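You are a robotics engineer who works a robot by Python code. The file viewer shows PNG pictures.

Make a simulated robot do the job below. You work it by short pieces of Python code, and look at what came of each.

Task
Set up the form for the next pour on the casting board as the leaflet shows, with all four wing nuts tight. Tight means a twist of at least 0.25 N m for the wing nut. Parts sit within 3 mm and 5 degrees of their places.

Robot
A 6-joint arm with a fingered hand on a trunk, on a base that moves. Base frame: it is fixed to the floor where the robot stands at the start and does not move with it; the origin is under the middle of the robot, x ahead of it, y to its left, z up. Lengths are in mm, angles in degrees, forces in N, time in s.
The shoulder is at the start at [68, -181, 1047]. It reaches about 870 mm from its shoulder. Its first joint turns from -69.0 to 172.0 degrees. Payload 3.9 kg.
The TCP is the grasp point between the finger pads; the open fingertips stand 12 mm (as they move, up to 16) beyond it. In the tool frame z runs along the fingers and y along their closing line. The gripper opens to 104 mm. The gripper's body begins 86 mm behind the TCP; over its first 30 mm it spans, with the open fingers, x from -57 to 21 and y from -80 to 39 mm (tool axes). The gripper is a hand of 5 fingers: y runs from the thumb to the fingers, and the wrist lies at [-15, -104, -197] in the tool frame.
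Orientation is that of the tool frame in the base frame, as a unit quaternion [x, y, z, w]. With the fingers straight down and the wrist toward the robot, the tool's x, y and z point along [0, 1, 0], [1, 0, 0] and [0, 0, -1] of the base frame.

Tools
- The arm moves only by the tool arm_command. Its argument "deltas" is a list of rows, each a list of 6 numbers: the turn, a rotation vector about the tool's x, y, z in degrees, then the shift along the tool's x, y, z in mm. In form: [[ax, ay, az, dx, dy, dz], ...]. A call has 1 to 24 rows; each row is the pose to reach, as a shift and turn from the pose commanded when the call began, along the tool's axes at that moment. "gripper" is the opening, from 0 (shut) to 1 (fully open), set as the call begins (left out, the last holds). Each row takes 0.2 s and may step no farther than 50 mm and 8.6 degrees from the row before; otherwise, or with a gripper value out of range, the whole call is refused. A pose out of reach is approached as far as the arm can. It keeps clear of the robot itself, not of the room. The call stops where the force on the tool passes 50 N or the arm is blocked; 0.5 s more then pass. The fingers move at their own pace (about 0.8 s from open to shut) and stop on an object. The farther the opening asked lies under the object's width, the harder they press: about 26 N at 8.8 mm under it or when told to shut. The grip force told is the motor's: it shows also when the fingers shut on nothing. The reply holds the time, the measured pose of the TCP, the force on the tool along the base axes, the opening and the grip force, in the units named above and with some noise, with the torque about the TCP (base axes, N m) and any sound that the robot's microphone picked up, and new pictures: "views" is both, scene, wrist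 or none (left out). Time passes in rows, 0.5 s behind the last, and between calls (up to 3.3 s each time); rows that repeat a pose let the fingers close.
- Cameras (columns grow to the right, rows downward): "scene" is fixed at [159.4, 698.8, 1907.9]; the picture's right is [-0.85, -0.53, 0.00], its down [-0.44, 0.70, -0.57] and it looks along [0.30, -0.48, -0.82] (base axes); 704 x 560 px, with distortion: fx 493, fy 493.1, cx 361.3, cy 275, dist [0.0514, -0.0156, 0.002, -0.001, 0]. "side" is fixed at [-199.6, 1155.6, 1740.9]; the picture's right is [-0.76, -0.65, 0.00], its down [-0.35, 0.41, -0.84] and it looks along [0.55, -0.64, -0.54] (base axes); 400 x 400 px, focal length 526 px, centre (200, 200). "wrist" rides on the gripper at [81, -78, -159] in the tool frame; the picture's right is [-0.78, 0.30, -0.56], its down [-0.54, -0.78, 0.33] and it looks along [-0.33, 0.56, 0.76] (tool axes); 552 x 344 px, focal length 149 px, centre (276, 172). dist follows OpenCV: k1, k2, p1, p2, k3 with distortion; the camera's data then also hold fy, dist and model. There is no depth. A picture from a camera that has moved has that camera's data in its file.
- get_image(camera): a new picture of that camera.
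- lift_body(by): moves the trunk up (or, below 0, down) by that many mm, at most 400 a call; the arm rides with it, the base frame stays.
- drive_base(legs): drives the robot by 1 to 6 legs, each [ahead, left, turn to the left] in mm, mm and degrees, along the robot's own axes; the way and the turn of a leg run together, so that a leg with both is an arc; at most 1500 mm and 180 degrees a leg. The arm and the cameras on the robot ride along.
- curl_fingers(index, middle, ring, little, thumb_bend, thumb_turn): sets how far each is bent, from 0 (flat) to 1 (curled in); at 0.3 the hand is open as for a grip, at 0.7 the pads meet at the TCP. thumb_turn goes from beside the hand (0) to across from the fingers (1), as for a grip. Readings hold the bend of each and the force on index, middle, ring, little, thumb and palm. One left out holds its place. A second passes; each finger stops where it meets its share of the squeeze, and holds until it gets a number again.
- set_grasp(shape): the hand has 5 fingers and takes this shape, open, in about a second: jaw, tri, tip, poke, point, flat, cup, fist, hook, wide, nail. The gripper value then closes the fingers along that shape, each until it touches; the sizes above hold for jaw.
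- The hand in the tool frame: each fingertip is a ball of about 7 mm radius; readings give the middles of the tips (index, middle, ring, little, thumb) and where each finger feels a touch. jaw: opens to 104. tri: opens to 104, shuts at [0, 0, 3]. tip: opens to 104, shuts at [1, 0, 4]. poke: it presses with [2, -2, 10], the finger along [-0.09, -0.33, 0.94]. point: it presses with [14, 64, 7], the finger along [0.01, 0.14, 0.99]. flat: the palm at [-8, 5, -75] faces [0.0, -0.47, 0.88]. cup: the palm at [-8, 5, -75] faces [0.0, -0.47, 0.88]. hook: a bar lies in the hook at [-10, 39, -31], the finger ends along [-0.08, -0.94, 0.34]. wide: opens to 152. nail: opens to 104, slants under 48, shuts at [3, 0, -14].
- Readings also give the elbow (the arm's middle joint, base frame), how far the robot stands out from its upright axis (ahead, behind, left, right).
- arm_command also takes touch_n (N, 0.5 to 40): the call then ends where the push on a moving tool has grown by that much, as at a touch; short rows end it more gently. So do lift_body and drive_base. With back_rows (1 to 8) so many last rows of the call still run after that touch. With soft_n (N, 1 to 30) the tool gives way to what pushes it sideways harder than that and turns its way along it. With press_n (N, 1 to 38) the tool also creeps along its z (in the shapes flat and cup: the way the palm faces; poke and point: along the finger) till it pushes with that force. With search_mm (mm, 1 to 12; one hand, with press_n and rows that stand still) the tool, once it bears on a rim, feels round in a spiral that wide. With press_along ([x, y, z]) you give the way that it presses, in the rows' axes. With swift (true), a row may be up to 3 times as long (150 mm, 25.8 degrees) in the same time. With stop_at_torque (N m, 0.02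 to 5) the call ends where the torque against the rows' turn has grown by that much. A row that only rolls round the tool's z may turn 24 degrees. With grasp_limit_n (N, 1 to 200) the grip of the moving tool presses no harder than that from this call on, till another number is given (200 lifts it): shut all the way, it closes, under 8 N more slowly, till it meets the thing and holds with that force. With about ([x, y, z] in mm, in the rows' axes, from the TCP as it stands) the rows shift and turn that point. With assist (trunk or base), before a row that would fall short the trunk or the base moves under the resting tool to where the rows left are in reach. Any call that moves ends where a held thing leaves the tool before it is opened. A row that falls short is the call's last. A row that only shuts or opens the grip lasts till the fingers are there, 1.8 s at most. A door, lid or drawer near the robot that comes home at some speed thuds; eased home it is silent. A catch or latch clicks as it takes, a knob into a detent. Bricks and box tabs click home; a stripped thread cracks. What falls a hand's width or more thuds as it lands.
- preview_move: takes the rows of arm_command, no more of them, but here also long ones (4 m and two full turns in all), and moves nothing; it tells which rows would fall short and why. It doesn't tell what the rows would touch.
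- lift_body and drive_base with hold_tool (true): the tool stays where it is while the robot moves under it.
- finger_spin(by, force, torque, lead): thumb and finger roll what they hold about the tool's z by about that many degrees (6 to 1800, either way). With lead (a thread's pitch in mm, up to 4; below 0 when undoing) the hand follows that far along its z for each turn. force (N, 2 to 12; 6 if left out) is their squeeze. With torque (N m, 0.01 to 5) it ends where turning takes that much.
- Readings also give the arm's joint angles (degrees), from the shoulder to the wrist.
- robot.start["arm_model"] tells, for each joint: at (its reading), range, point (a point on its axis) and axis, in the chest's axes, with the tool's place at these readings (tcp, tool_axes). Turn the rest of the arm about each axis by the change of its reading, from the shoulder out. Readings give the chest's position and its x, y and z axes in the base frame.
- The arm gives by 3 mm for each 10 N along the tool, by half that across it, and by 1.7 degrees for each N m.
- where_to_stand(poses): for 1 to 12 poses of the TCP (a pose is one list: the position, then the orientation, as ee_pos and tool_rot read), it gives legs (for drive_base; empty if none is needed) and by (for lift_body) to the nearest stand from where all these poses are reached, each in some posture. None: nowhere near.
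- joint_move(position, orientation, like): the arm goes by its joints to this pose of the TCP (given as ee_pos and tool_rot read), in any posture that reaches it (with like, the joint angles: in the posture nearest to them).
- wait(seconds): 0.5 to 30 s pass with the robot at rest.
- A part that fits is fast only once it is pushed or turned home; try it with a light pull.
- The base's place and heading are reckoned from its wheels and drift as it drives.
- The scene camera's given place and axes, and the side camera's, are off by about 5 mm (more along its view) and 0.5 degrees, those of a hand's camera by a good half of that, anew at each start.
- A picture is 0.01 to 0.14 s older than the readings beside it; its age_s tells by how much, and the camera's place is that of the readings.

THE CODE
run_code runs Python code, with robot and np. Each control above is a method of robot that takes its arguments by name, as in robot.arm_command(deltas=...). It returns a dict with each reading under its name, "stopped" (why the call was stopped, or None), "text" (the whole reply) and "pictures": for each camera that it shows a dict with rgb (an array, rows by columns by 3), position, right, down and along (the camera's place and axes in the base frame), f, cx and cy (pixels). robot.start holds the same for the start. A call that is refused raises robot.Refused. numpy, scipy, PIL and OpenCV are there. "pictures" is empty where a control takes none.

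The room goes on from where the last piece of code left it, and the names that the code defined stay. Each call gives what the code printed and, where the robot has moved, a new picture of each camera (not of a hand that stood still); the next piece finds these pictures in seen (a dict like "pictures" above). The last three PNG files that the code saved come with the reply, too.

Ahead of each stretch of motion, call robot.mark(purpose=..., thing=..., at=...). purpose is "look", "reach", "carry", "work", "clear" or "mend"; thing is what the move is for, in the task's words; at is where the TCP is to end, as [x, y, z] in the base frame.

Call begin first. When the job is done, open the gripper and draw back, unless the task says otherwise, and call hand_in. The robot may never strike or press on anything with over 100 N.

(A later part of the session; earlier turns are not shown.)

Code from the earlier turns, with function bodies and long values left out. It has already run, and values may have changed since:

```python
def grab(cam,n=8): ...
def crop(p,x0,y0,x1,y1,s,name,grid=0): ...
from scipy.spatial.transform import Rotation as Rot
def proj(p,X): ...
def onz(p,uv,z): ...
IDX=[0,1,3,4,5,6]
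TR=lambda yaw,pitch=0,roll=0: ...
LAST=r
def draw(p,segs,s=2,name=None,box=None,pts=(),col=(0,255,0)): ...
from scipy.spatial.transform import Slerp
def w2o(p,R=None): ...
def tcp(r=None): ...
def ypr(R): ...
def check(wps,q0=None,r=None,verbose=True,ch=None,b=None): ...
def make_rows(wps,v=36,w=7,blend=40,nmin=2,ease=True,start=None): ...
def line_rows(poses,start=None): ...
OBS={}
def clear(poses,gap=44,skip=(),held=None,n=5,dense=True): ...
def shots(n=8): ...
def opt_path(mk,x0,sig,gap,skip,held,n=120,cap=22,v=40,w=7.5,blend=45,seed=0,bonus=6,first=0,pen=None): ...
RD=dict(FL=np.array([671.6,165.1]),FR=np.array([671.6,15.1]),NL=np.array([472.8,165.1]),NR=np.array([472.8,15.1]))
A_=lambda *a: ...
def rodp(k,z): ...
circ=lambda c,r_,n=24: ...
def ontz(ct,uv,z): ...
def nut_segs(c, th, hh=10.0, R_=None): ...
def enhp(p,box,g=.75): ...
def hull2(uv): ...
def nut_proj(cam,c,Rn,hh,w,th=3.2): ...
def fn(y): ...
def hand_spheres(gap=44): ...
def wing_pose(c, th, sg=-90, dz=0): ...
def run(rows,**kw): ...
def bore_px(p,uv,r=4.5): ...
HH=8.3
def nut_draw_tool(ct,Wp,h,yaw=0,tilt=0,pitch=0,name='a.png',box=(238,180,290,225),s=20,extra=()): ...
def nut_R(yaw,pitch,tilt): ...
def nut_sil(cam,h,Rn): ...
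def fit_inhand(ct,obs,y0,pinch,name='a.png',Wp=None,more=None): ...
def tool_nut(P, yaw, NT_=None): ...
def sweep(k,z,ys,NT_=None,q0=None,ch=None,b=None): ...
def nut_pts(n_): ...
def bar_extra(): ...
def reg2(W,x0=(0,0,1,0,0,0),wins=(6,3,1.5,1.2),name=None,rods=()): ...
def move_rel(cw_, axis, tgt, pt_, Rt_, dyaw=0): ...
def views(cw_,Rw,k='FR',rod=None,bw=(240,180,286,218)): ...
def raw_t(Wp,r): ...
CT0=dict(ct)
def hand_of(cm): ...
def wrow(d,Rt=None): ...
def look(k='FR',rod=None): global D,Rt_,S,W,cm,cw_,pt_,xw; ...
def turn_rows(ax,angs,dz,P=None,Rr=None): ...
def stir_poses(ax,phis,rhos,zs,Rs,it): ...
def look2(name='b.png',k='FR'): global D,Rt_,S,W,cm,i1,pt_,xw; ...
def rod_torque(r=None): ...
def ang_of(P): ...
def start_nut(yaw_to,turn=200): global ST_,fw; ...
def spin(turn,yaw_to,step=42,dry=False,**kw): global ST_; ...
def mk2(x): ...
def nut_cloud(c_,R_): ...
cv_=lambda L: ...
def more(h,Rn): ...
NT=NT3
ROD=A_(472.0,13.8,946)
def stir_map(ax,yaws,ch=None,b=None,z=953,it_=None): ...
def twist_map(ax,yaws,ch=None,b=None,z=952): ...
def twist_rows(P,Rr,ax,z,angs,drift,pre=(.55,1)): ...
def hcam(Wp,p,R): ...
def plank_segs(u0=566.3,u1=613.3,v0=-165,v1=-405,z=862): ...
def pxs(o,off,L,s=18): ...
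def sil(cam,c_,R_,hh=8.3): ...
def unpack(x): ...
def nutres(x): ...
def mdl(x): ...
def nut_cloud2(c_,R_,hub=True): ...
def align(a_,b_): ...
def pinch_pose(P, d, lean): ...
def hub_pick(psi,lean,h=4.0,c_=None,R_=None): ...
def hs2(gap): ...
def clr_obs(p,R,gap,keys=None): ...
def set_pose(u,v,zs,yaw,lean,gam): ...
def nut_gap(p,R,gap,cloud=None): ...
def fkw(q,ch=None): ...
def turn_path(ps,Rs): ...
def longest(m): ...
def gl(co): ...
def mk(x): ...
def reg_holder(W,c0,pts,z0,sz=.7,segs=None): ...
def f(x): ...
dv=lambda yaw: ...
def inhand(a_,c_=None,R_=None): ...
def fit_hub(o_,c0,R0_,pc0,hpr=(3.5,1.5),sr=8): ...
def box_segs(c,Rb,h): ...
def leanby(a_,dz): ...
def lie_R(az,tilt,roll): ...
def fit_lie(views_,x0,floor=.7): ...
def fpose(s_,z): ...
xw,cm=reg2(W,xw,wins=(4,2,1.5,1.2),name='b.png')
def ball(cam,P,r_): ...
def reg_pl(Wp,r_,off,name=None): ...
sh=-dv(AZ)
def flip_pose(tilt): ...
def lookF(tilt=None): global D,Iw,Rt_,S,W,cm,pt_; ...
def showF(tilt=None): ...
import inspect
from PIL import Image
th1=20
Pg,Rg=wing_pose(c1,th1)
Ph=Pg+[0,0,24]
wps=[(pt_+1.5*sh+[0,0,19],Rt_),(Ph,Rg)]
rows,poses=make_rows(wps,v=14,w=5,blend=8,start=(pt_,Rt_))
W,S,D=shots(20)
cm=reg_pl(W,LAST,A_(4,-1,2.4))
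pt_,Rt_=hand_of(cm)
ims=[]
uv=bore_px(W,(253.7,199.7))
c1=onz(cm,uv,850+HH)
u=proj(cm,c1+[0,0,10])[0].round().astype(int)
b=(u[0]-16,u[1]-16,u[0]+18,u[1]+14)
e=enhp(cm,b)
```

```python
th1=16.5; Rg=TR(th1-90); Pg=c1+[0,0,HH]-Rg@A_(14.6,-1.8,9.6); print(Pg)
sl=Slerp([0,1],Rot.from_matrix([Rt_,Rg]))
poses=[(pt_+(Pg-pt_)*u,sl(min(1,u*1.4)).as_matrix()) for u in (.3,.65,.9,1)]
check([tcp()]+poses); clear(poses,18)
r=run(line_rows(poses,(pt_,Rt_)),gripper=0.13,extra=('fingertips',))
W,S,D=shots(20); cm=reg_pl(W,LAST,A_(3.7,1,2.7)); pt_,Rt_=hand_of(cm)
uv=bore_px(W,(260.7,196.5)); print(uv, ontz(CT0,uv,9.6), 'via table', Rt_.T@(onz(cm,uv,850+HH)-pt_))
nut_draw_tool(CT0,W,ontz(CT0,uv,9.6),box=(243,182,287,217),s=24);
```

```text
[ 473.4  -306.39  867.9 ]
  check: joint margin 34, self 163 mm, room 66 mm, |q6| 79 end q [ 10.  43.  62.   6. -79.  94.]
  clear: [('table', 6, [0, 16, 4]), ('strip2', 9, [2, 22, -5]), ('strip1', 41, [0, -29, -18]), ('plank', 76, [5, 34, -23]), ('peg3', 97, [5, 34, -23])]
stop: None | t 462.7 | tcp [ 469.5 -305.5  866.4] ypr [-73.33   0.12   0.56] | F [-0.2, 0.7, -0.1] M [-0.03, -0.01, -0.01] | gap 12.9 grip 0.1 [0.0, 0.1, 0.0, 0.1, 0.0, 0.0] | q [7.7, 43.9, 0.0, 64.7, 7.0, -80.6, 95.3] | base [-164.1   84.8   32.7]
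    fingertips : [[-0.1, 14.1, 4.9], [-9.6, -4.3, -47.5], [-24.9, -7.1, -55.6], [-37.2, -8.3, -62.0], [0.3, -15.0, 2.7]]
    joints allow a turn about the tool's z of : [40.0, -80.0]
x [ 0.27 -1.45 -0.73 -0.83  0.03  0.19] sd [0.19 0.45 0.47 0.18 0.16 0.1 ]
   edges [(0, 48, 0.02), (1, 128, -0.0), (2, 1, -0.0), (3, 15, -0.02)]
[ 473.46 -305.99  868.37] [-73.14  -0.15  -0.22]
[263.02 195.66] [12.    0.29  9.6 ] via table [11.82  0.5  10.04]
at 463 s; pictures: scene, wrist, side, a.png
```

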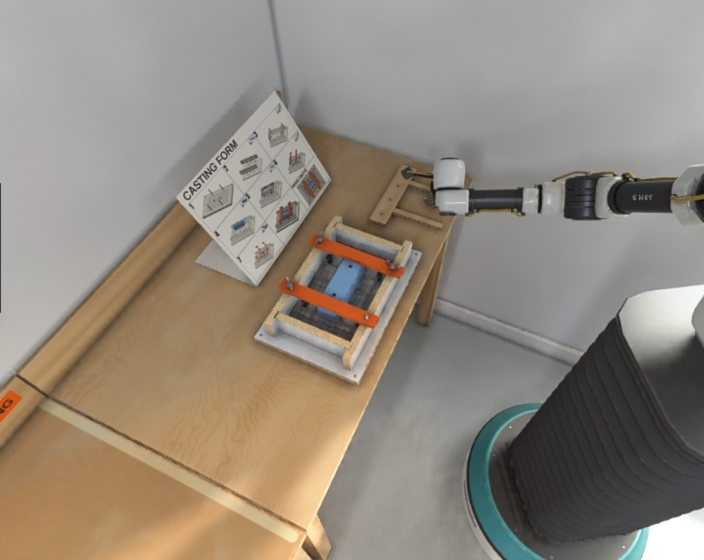

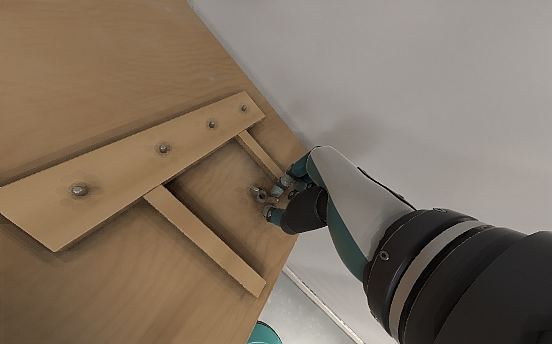

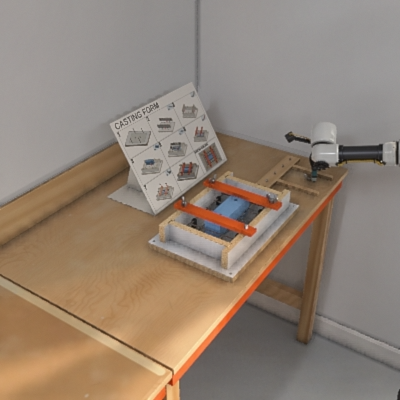

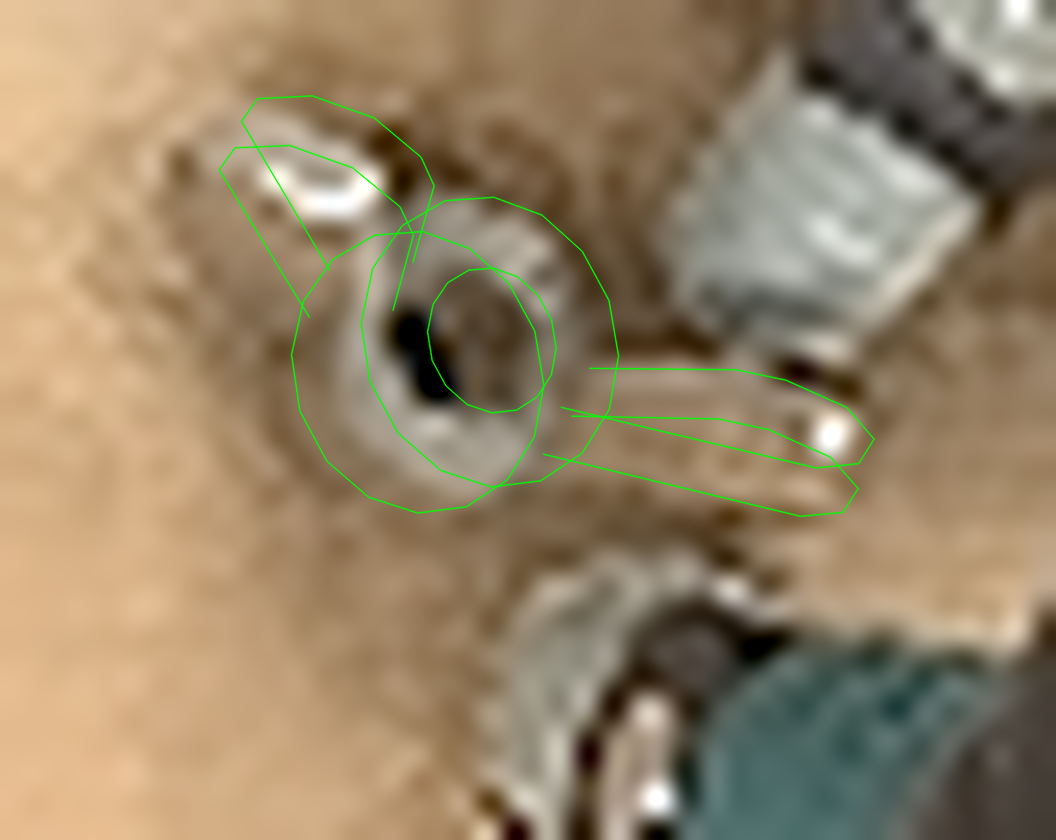

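```python
uv=A_(261.6,196.0); h=ontz(CT0,uv,9.9); print(h, 'via table', Rt_.T@(onz(cm,uv,850+HH)-pt_), Rt_.T@(c1+[0,0,HH]-pt_))
nut_draw_tool(CT0,W,h,box=(243,182,287,217),s=24);
```

```text
[13.57 -1.    9.9 ] via table [13.51 -0.94 10.03] [14.47 -1.38 10.03]
at 463 s; pictures: a.png
```

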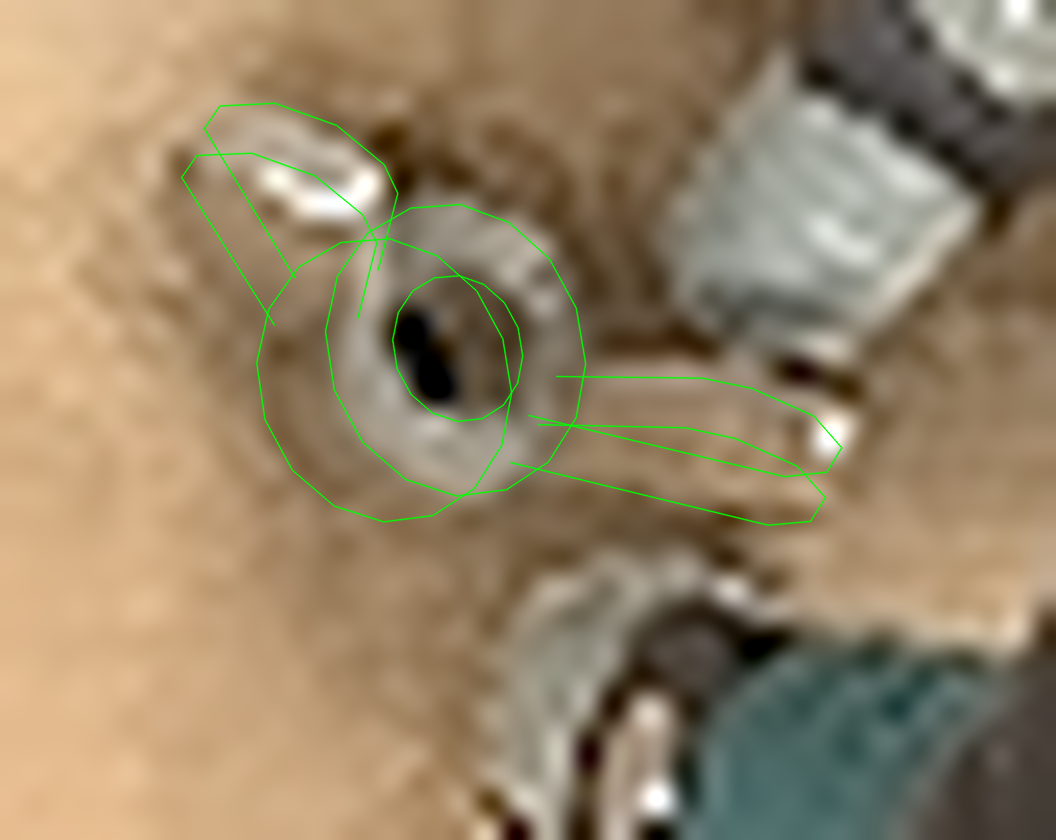

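```python
row=[0,0,0,-1.0,0.9,0.3]
r=run([row]*5,gripper=0,grasp_limit_n=7,extra=('fingertips',))
W=grab('wrist',20)
nut_draw_tool(CT0,W,A_(14.6,-1.8,9.6),box=(243,182,287,217),s=24);
```

```text
stop: None | t 464.2 | tcp [ 468.7 -307.5  866.8] ypr [-73.33   0.12   0.56] | F [-0.3, 0.3, -0.6] M [0.01, -0.01, 0.01] | gap 0.2 grip 6.7 [7.1, 0.0, 0.0, 0.0, 7.2, 0.0] | q [7.2, 44.2, 0.0, 65.0, 7.4, -80.5, 95.5] | base [-164.1   84.8   32.7]
    mean force : [-0.01, -0.27, 0.18]
    fingertips : [[0.8, 7.9, 5.3], [-9.2, -4.2, -53.3], [-25.6, -7.2, -61.5], [-35.7, -7.9, -67.2], [0.2, -6.2, 3.5]]
    touch : [[0.4, 3.4, 4.1], None, None, None, [1.5, -0.3, 2.0]]
    joints allow a turn about the tool's z of : [40.0, -80.0]
at 464 s; pictures: scene, wrist, side, a.png
```

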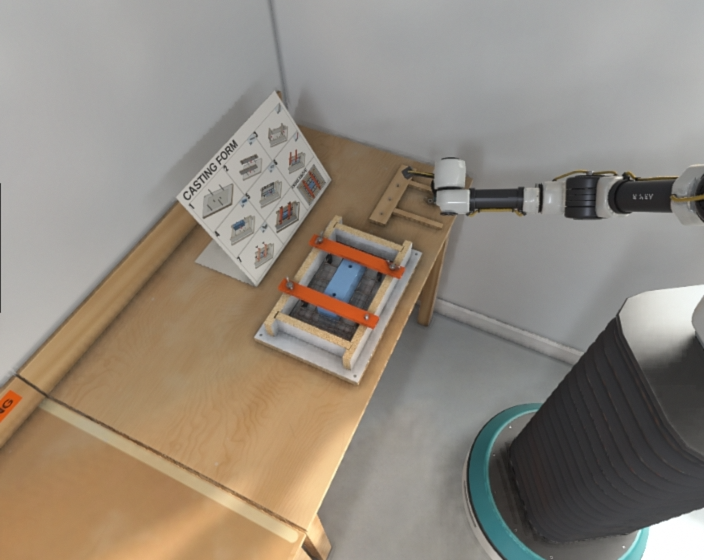

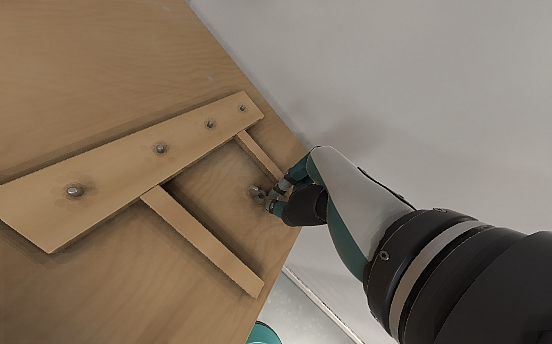

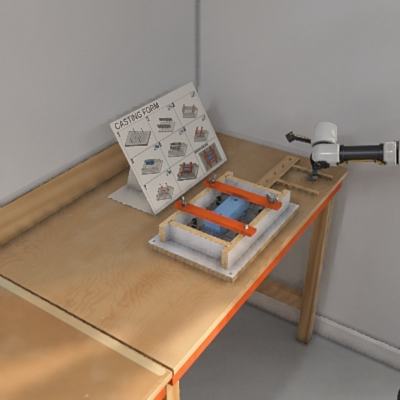

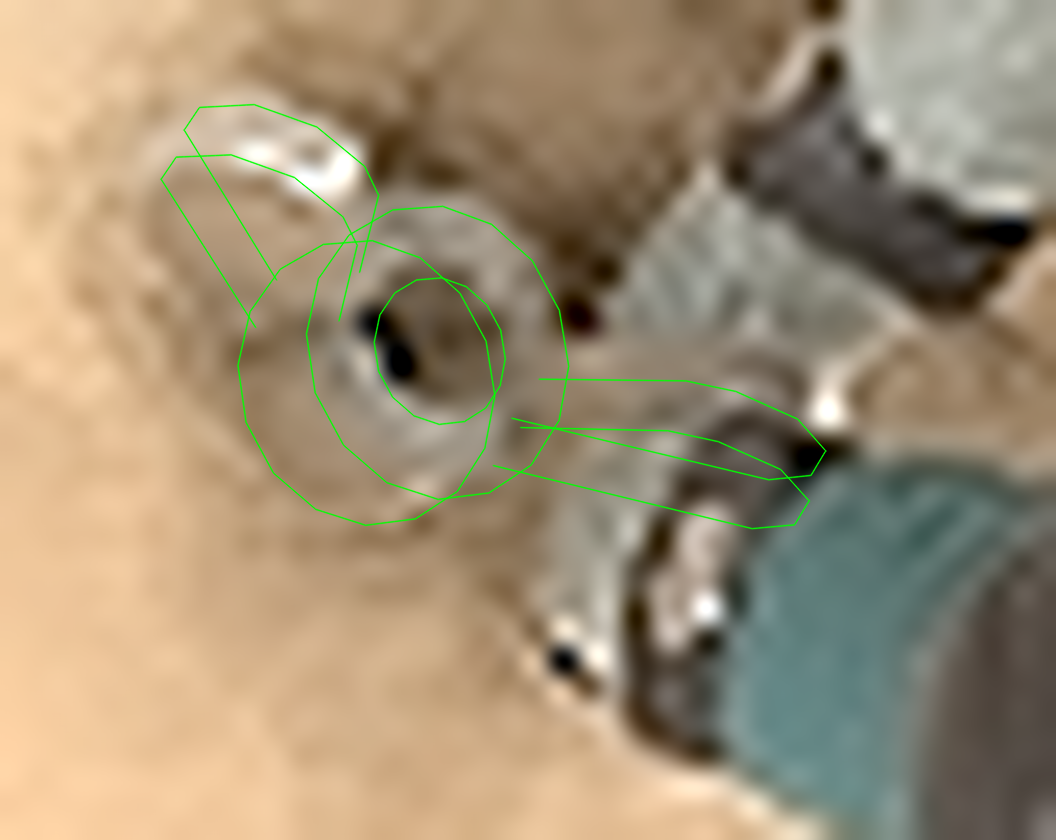

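```python
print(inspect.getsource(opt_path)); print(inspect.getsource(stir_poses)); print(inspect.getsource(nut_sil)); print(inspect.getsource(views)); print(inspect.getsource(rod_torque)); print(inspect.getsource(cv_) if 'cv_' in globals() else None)
ax=A_(472.0,164.1)
stir_map(ax,[10,30,45,60,80,100,120])
twist_map(ax,[-90,-70,-50,-30,-10,10,30,50,70,90,110,130,150])
print(list(OBS.keys()))
print(NT)
```

```text
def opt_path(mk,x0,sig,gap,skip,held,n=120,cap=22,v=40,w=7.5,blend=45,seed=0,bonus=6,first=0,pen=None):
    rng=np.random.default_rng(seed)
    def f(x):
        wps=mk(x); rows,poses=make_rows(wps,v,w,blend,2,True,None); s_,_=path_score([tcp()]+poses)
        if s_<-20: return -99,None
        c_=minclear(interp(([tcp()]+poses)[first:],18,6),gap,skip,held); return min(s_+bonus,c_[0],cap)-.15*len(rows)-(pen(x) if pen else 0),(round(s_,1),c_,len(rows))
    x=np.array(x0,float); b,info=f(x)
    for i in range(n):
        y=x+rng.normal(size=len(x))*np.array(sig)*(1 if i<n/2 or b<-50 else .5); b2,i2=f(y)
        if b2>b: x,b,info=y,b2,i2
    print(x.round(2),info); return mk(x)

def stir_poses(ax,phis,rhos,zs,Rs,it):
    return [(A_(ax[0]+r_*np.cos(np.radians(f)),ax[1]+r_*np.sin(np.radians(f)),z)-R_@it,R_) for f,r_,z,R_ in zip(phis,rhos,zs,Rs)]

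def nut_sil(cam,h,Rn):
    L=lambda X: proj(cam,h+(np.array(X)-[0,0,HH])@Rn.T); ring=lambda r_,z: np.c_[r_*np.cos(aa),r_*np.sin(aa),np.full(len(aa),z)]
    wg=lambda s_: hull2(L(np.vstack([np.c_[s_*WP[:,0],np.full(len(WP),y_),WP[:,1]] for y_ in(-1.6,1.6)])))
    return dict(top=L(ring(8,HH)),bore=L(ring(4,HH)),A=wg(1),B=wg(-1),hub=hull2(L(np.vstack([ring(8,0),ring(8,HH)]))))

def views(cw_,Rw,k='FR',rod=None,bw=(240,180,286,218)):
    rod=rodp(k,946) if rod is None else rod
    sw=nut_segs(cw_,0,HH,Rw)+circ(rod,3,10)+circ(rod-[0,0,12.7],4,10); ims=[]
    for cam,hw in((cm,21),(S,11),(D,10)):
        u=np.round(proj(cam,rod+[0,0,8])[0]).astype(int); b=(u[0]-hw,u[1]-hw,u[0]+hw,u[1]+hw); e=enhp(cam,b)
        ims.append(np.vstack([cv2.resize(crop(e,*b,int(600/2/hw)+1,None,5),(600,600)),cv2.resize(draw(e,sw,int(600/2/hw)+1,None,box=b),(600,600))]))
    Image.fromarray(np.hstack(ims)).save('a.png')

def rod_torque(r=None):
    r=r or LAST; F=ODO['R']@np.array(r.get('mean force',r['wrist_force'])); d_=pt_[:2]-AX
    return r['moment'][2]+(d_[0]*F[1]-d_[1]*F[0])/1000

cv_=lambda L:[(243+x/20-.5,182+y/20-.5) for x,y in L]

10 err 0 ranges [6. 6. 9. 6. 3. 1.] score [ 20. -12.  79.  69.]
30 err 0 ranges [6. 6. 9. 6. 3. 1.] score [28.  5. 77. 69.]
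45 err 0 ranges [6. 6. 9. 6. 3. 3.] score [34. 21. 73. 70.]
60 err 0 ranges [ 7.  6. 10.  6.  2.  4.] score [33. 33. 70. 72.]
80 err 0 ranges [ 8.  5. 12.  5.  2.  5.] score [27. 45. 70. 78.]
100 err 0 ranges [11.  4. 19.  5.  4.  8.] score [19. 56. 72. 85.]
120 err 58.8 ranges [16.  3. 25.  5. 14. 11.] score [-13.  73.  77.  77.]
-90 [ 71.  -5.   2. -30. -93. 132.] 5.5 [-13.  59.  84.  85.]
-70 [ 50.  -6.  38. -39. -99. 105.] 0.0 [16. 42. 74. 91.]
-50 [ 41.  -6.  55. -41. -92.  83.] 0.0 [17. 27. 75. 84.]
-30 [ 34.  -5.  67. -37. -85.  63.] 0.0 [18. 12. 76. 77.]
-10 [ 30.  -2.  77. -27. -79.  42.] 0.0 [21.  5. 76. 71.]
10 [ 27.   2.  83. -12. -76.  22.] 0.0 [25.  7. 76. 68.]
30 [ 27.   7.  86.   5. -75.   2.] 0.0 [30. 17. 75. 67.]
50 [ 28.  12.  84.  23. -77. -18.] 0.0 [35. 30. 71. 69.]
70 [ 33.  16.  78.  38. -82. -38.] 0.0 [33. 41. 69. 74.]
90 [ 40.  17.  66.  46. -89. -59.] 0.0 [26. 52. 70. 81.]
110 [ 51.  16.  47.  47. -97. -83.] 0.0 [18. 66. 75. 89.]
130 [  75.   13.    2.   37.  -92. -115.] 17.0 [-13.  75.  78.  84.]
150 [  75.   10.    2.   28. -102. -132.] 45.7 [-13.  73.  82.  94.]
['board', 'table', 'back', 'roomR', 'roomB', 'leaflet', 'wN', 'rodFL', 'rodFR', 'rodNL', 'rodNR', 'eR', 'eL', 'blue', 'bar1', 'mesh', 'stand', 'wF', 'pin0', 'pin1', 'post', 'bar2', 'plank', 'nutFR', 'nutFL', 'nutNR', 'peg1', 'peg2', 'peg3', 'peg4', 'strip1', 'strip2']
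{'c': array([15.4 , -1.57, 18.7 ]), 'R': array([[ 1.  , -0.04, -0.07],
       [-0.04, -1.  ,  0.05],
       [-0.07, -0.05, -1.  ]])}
at 464 s; pictures: none, as the robot has not moved
```

```python
NT=dict(c=A_(14.6,-1.0,17.9),R=np.diag([1,-1,-1.]))
YR=55
Pt,Rtg=tool_nut(rodp('NL',959)-[2.5,.5,0],YR); print(Pt)
p0,R0=tcp()
held=nut_pts(NT['c'],0) if False else np.array([NT['c']+NT['R']@A_(x,0,z) for x,z in((-20,18),(20,18),(0,0),(8,0),(-8,0))])
def mk(x): return [(p0+[0,0,45],R0),(A_(x[0],x[1],x[2]),TR(x[3])),(A_(x[4],x[5],x[6]),TR(x[7])),(Pt+[0,0,22],Rtg),(Pt,Rtg)]
wps=opt_path(mk,[480,-200,985,-30,490,20,1010,35],[20,25,12,12,20,25,12,10],4,('table','rodNL','strip1','strip2','bar1','bar2'),held,n=120,blend=40)
rows,poses=make_rows(wps,40,7.5,40,2,True,None)
for p,R in poses: print(p.round(0),ypr(R).round(0))
qs=check([tcp()]+poses); print(qs[::2][:,IDX].round(0)); clear(poses,4,(),held,n=8)
print(robot.preview_move(deltas=rows)['text'].split('\n')[0])
```

```text
[482.83 157.04 976.9 ]
[ 483.22 -214.64  968.91  -46.82  500.05   44.74 1008.03   24.26] (np.float64(28.1), (np.float64(24.154182371860156), 'nutNR'), 20)
[ 469. -307.  889.] [-73.   0.   1.]
[ 471. -290.  922.] [-68.   0.   0.]
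[ 476. -264.  939.] [-61.   0.   0.]
[ 480. -238.  954.] [-54.   0.   0.]
[ 483. -212.  967.] [-46.   0.   0.]
[ 485. -185.  973.] [-39.   0.   0.]
[ 487. -158.  977.] [-31.   0.   0.]
[ 489. -131.  982.] [-24.   0.   0.]
[ 490. -104.  986.] [-16.   0.   0.]
[492. -77. 990.] [-9.  0.  0.]
[494. -50. 994.] [-2.  0.  0.]
[496. -22. 998.] [6. 0. 0.]
[ 497.    5. 1002.] [13.  0.  0.]
[ 499.   32. 1006.] [21.  0.  0.]
[ 497.   59. 1006.] [28.  0.  0.]
[ 494.   86. 1005.] [36.  0.  0.]
[ 490.  113. 1002.] [43.  0.  0.]
[ 485.  140. 1000.] [50.  0.  0.]
[483. 157. 989.] [55.  0.  0.]
[483. 157. 977.] [55.  0.  0.]
  check: joint margin 28, self 76 mm, room 66 mm, |q6| 80 end q [ 32.  15.  84.  29. -81. -22.]
[[  8.  44.  64.   7. -80.  95.]
 [  5.  48.  73.  12. -85.  95.]
 [  2.  50.  80.  14. -87.  92.]
 [  2.  51.  86.  14. -87.  88.]
 [  2.  51.  90.  14. -87.  83.]
 [  2.  50.  93.  14. -86.  77.]
 [  3.  48.  95.  13. -85.  71.]
 [  5.  46.  97.  13. -84.  64.]
 [  7.  43.  98.  13. -82.  57.]
 [  9.  41.  99.  13. -82.  50.]
 [ 11.  38.  99.  14. -81.  42.]
 [ 14.  35.  99.  16. -81.  34.]
 [ 17.  32.  98.  17. -80.  26.]
 [ 20.  30.  97.  19. -81.  18.]
 [ 23.  27.  96.  21. -81.  10.]
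 [ 25.  24.  94.  23. -82.   2.]
 [ 27.  21.  92.  25. -82.  -5.]
 [ 30.  19.  89.  27. -83. -12.]
 [ 32.  15.  85.  29. -83. -21.]]
  clear: [('rodNL', 13, 'held'), ('table', 21, 'held'), ('nutNR', 24, 'held'), ('strip2', 25, [0, 9, 4]), ('bar1', 26, 'held'), ('wN', 36, 'held'), ('rodNR', 39, 'held'), ('bar2', 46, 'held')]
every row is in reach
at 464 s; pictures: scene, wrist, side
```

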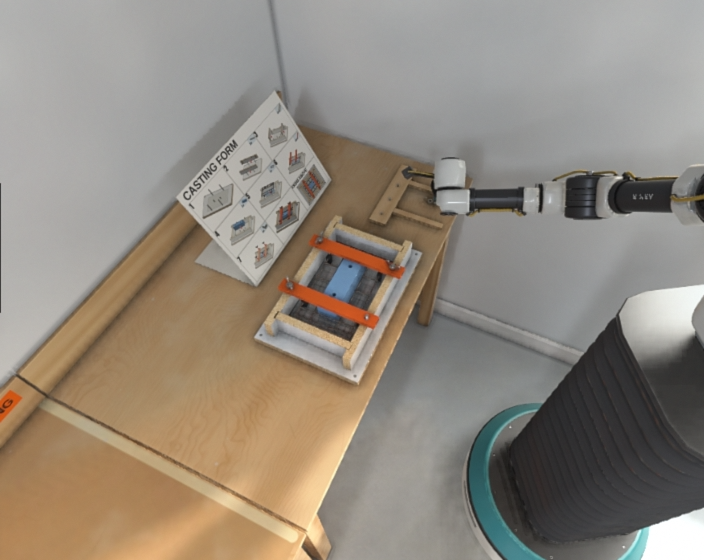

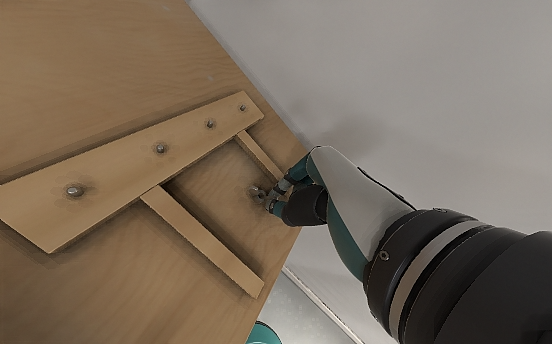

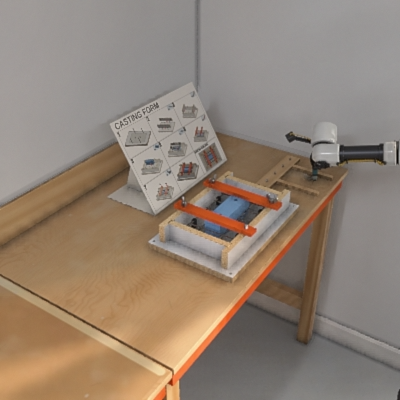

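```python
robot.mark(purpose='carry',thing='wing nut',at=w2o(Pt).tolist())
r=run([[0,0,0,0,0,-z] for z in (4,11,19)],extra=('fingertips',))
W=grab('wrist',24)
b=(243,182,287,217)
crop(enhp(W,b),*b,20,'b.png',5)
nut_draw_tool(CT0,W,A_(14.6,-1.0,9.6),box=b,s=20);
```

```text
stop: None | t 465.3 | tcp [ 468.4 -307.8  884.8] ypr [-73.33   0.12   0.56] | F [-0.8, -0.7, -0.1] M [0.01, -0.03, -0.01] | gap 0.2 grip 7.1 [7.2, 0.0, 0.0, 0.1, 7.2, 0.0] | q [5.7, 46.4, 0.0, 69.1, 9.8, -83.5, 96.1] | base [-164.1   84.8   32.7]
    fingertips : [[0.8, 7.9, 5.3], [-9.6, -3.0, -58.1], [-25.6, -5.6, -65.3], [-36.5, -6.5, -69.7], [0.2, -6.2, 3.5]]
    touch : [[0.8, 3.3, 3.5], None, None, None, [1.0, -0.2, 4.0]]
    joints allow a turn about the tool's z of : [40.0, -80.0]
at 465 s; pictures: scene, wrist, side, b.png, a.png
```

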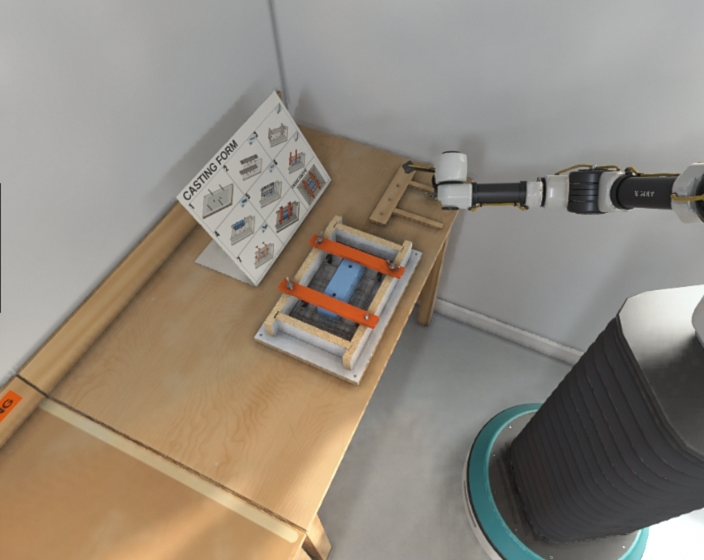

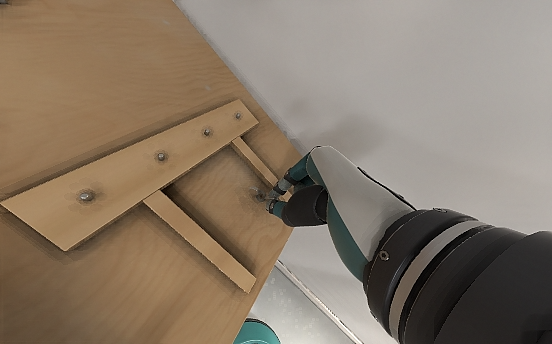

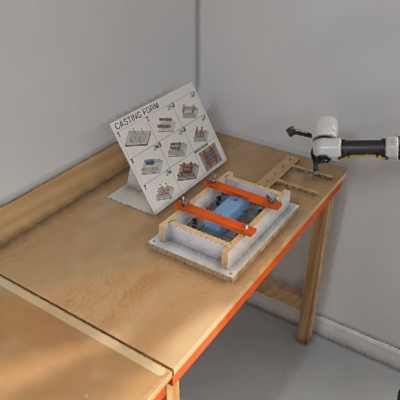

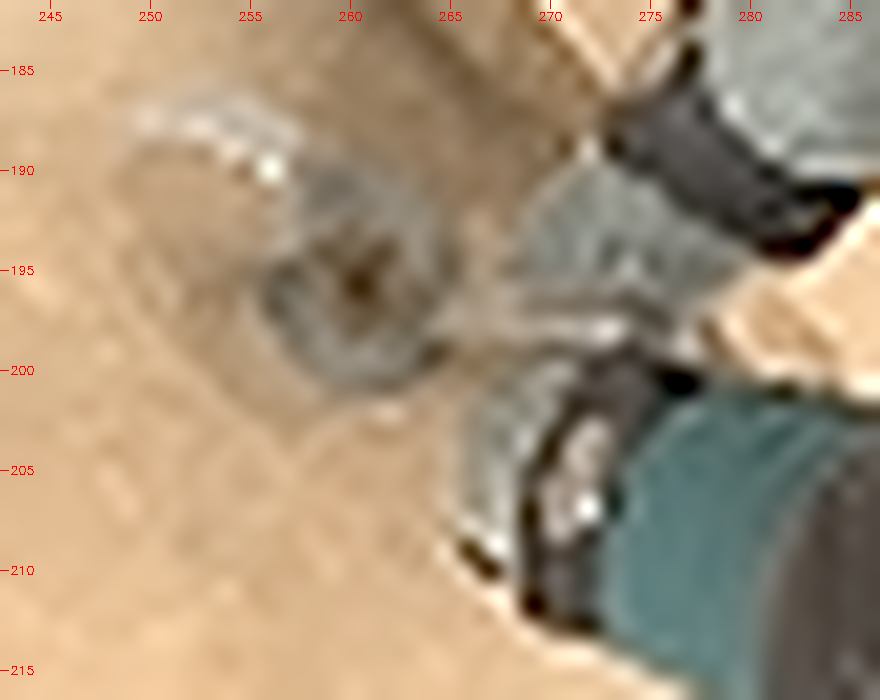

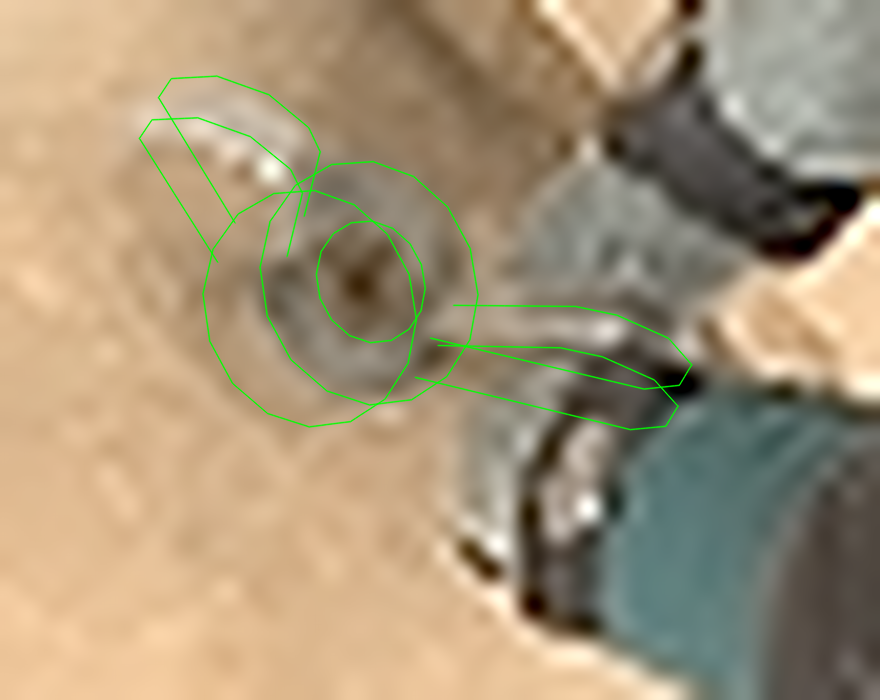

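```python
obs=dict(top=cv_([(261,290),(272,337),(305,373),(345,394),(390,393),(432,365),(455,285),(448,238),(425,196),(385,167),(340,160)]),
 bore=cv_([(308,264),(330,228),(375,226),(407,266),(398,318),(360,336),(323,312)]),
 A=cv_([(133,115),(165,92),(230,90),(280,118),(305,150)]),
 B=cv_([(500,300),(560,298),(620,302),(690,335)]))
pinch=A_(.7,1.2,4.0)
y=fit_inhand(CT0,obs,A_(15,-1.2,10,-3,0,0),pinch)
```

```text
hub top [14.8 -0.4 11.4] yaw,pitch,tilt [-4.1  1.5  2. ] sd [0.6 0.6 1.3 1.3 2.1 1.5] res [ 1.   0.2  0.4  0.4  0.5  0.7  0.9  0.4  0.   0.1  0.2  0.2  0.4  0.3  0.2  0.4  0.3  0.5  1.   0.4  0.3  0.2  0.3  1.   1.1  0.3  1.2 -0.5 -0.7  1.   0.1] pinch [-14.   -0.3  16.1]
at 465 s; pictures: a.png
```

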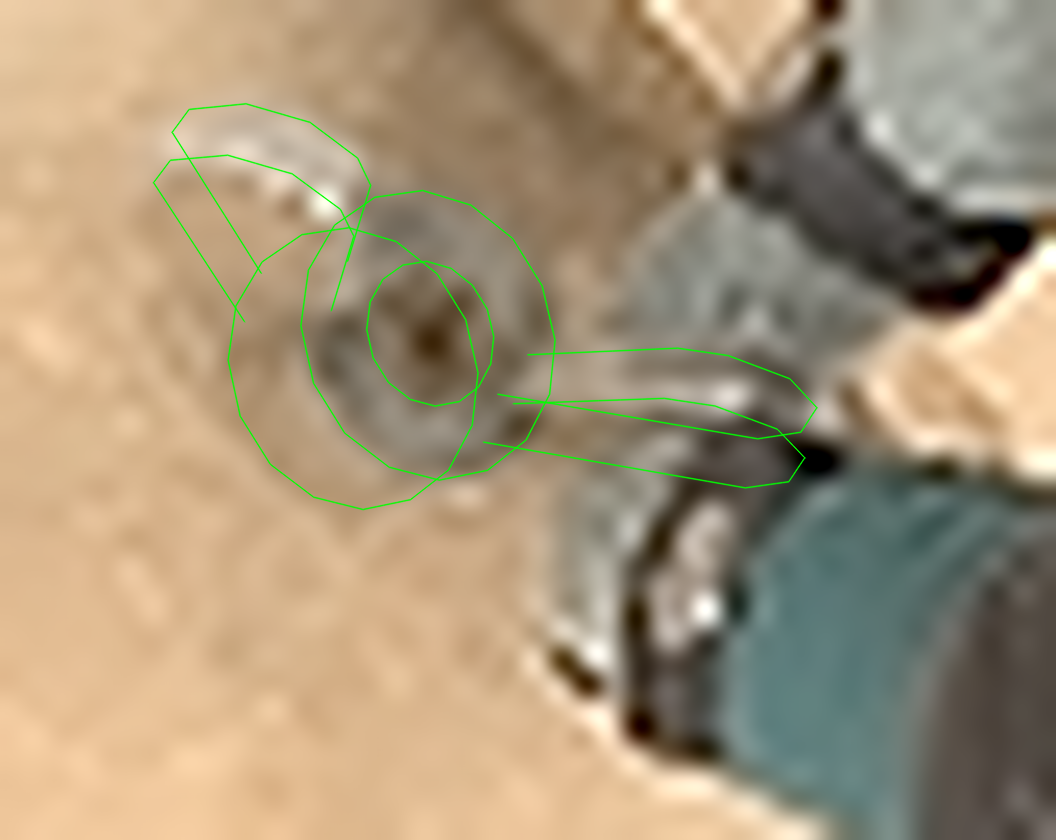

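```python
y=A_(15.0,-0.7,10.8,-4.0,1.5,2.0)
Rn=nut_R(*y[3:]); NT=dict(c=y[:3]-Rn[:,2]*HH,R=Rn); print(NT)
Pt,Rtg=tool_nut(rodp('NL',957)-[2.5,.5,0],YR); print(Pt,ypr(Rtg))
p0,R0=tcp(); held=nut_pts(NT)
wps=[(p0+[0,4,30],R0),(A_(483,-214,970),TR(-46)),(A_(500,45,1009),TR(24)),(Pt+[0,0,22],Rtg),(Pt,Rtg)]
rows,poses=make_rows(wps,40,7.5,40,2,True,None); print(len(rows))
check([tcp()]+poses); clear(poses,4,(),held,n=6)
pv=robot.preview_move(deltas=rows)['text'].split('\n')[0]; print(pv)
assert 'every row' in pv
r=run(rows,extra=('fingertips',))
```

```text
{'c': array([15.2 , -1.  , 19.09]), 'R': array([[ 1.  , -0.07, -0.02],
       [-0.07, -1.  ,  0.04],
       [-0.03, -0.03, -1.  ]])}
[481.94 155.55 976.47] [50.95 -1.36 -2.1 ]
20
  check: joint margin 28, self 68 mm, room 84 mm, |q6| 78 end q [ 29.  15.  87.  25. -78. -18.]
  clear: [('rodNL', 11, 'held'), ('bar1', 24, 'held'), ('nutNR', 24, 'held'), ('wN', 34, 'held'), ('table', 36, 'held'), ('rodNR', 37, 'held')]
every row is in reach
stop: None | t 469.8 | tcp [485.1 155.8 974.5] ypr [50.83 -1.65 -2.14] | F [0.2, -0.1, -0.7] M [0.02, -0.01, -0.01] | gap 0.2 grip 7.1 [7.2, 0.0, 0.1, 0.1, 7.1, 0.0] | q [29.1, 14.3, 0.0, 86.9, 24.5, -78.2, -18.1] | base [-164.1   84.8   32.7]
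    fingertips : [[0.8, 7.9, 5.3], [-9.6, -3.0, -58.1], [-25.6, -5.6, -65.3], [-36.5, -6.5, -69.7], [0.2, -6.0, 4.1]]
    touch : [[0.8, 2.4, 4.2], None, None, None, [1.2, 0.7, 4.1]]
    joints allow a turn about the tool's z of : [140.0, -70.0]
at 470 s; pictures: scene, wrist, side
```

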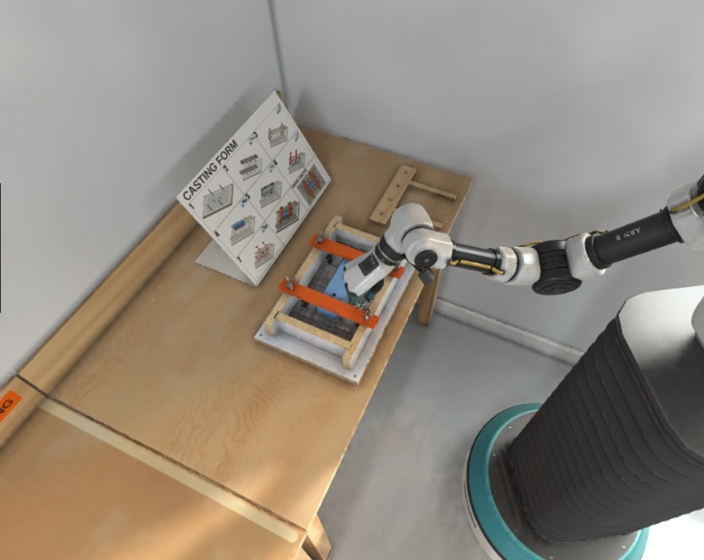

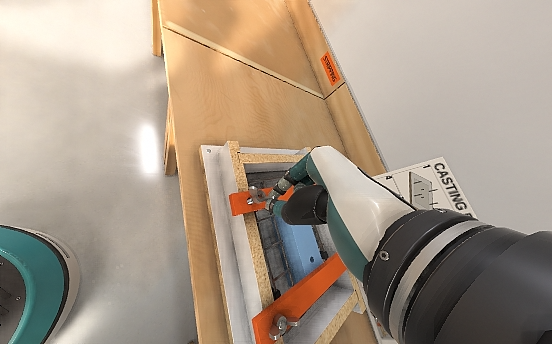

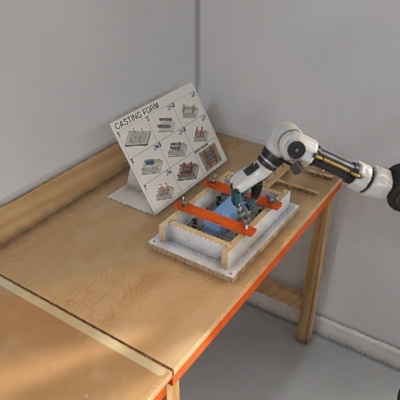

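```python
print(xw)
xw_old=xw.copy()
xw=np.zeros(6); xw[:3]=[2.5,.5,2]
W,S,D=shots(20); xw,cm=reg2(W,xw,wins=(8,6,4,2,1.5,1.2))
look('NL')
```

```text
[-0.    1.72  0.02  0.    0.   -0.04]
reg [-0.38  3.26  0.21 -0.04  0.1   0.12]
reg [-0.38  3.28  0.22 -0.05  0.1   0.12]
hand [484.9 158.1 976.1] nut bottom (if rigid) [473.4 167.1 956.6] axis [-0.01  0.    1.  ]
at 470 s; pictures: a.png
```

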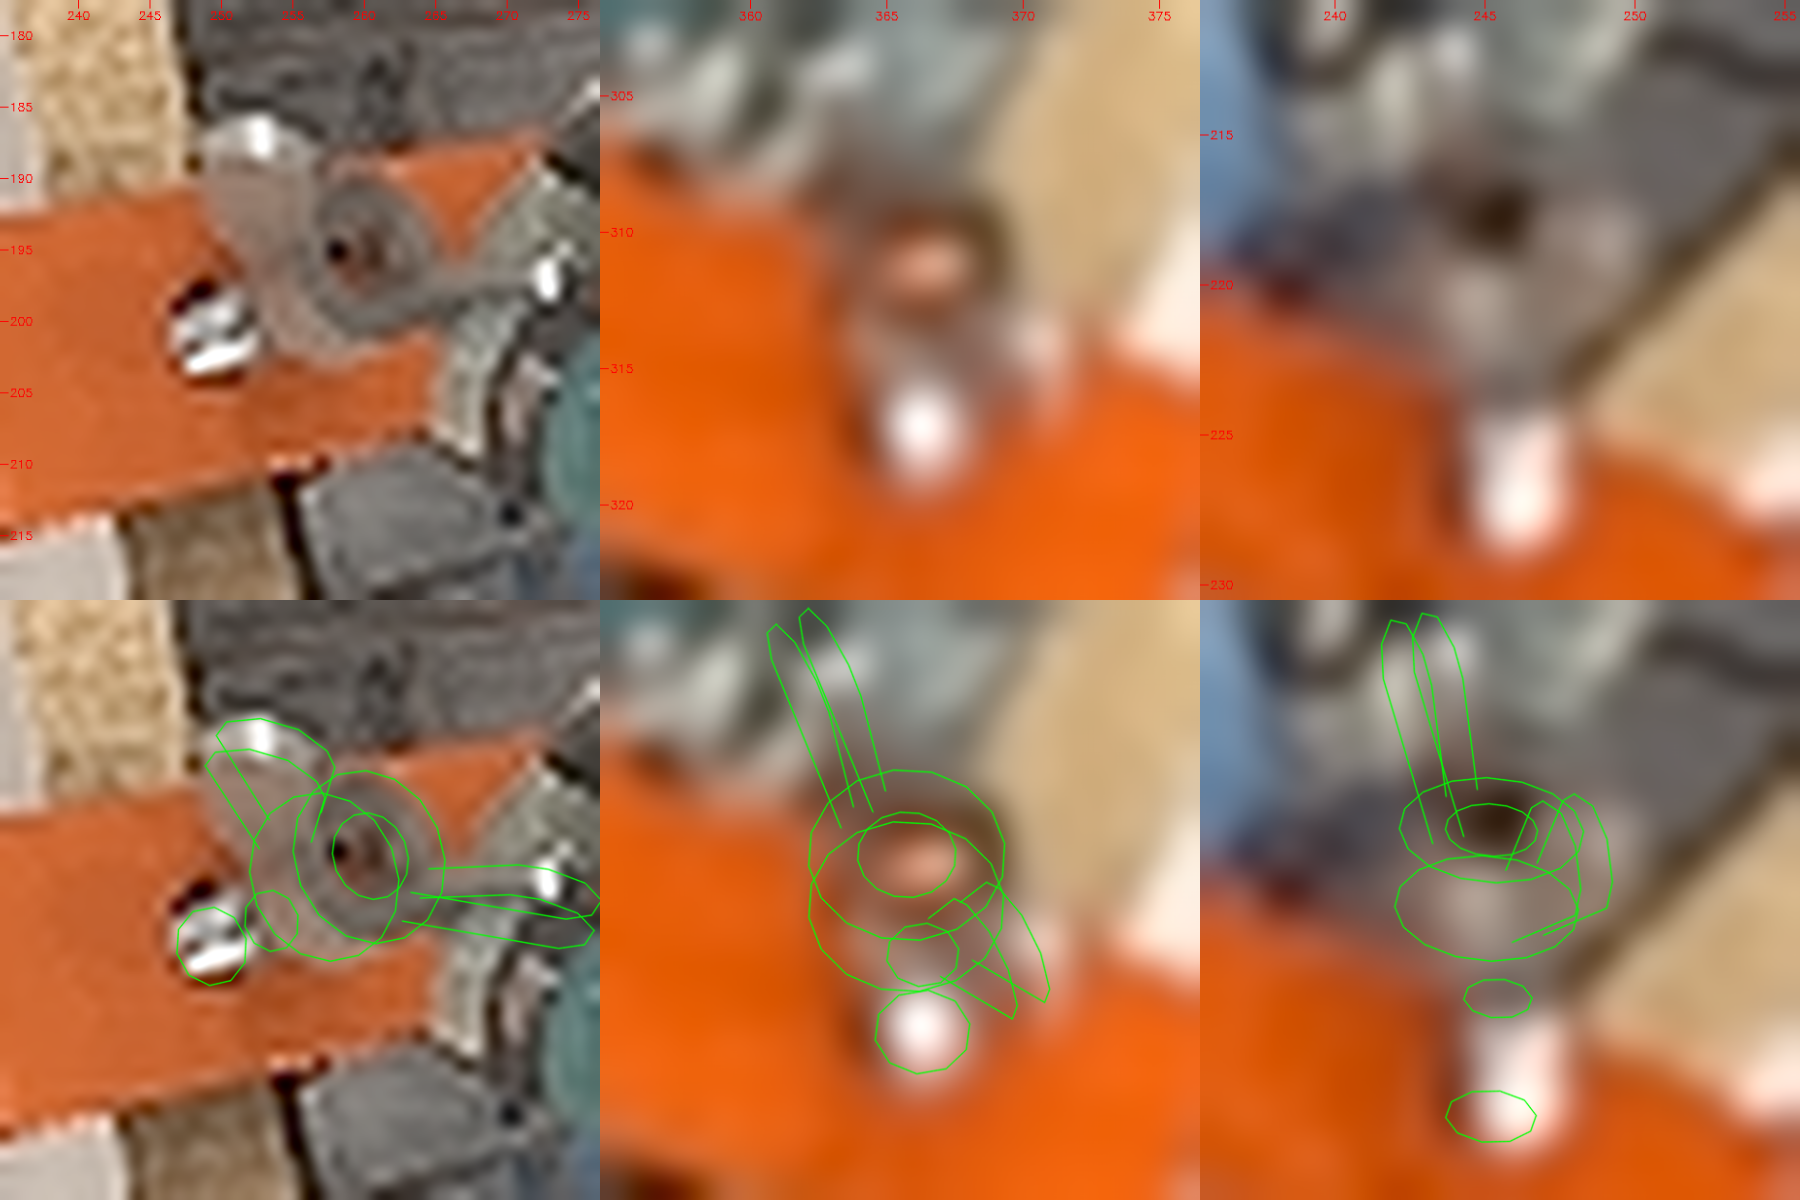

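```python
b=(243,182,287,217)
crop(enhp(W,b),*b,20,'b.png',5)
b2=(242,190,264,210)
sg=circ(rodp('NL',946),3,16)+circ(rodp('NL',933.3),3,16)+circ(rodp('NL',939),3,16)
e=enhp(cm,b2); Image.fromarray(np.hstack([crop(e,*b2,36,None,2),draw(e,sg,36,None,box=b2)])).save('a.png')
print(ROD, RD)
```

```text
[472.   13.8 946. ] {'FL': array([671.6, 165.1]), 'FR': array([671.6,  15.1]), 'NL': array([472.8, 165.1]), 'NR': array([472.8,  15.1])}
at 470 s; pictures: b.png, a.png
```

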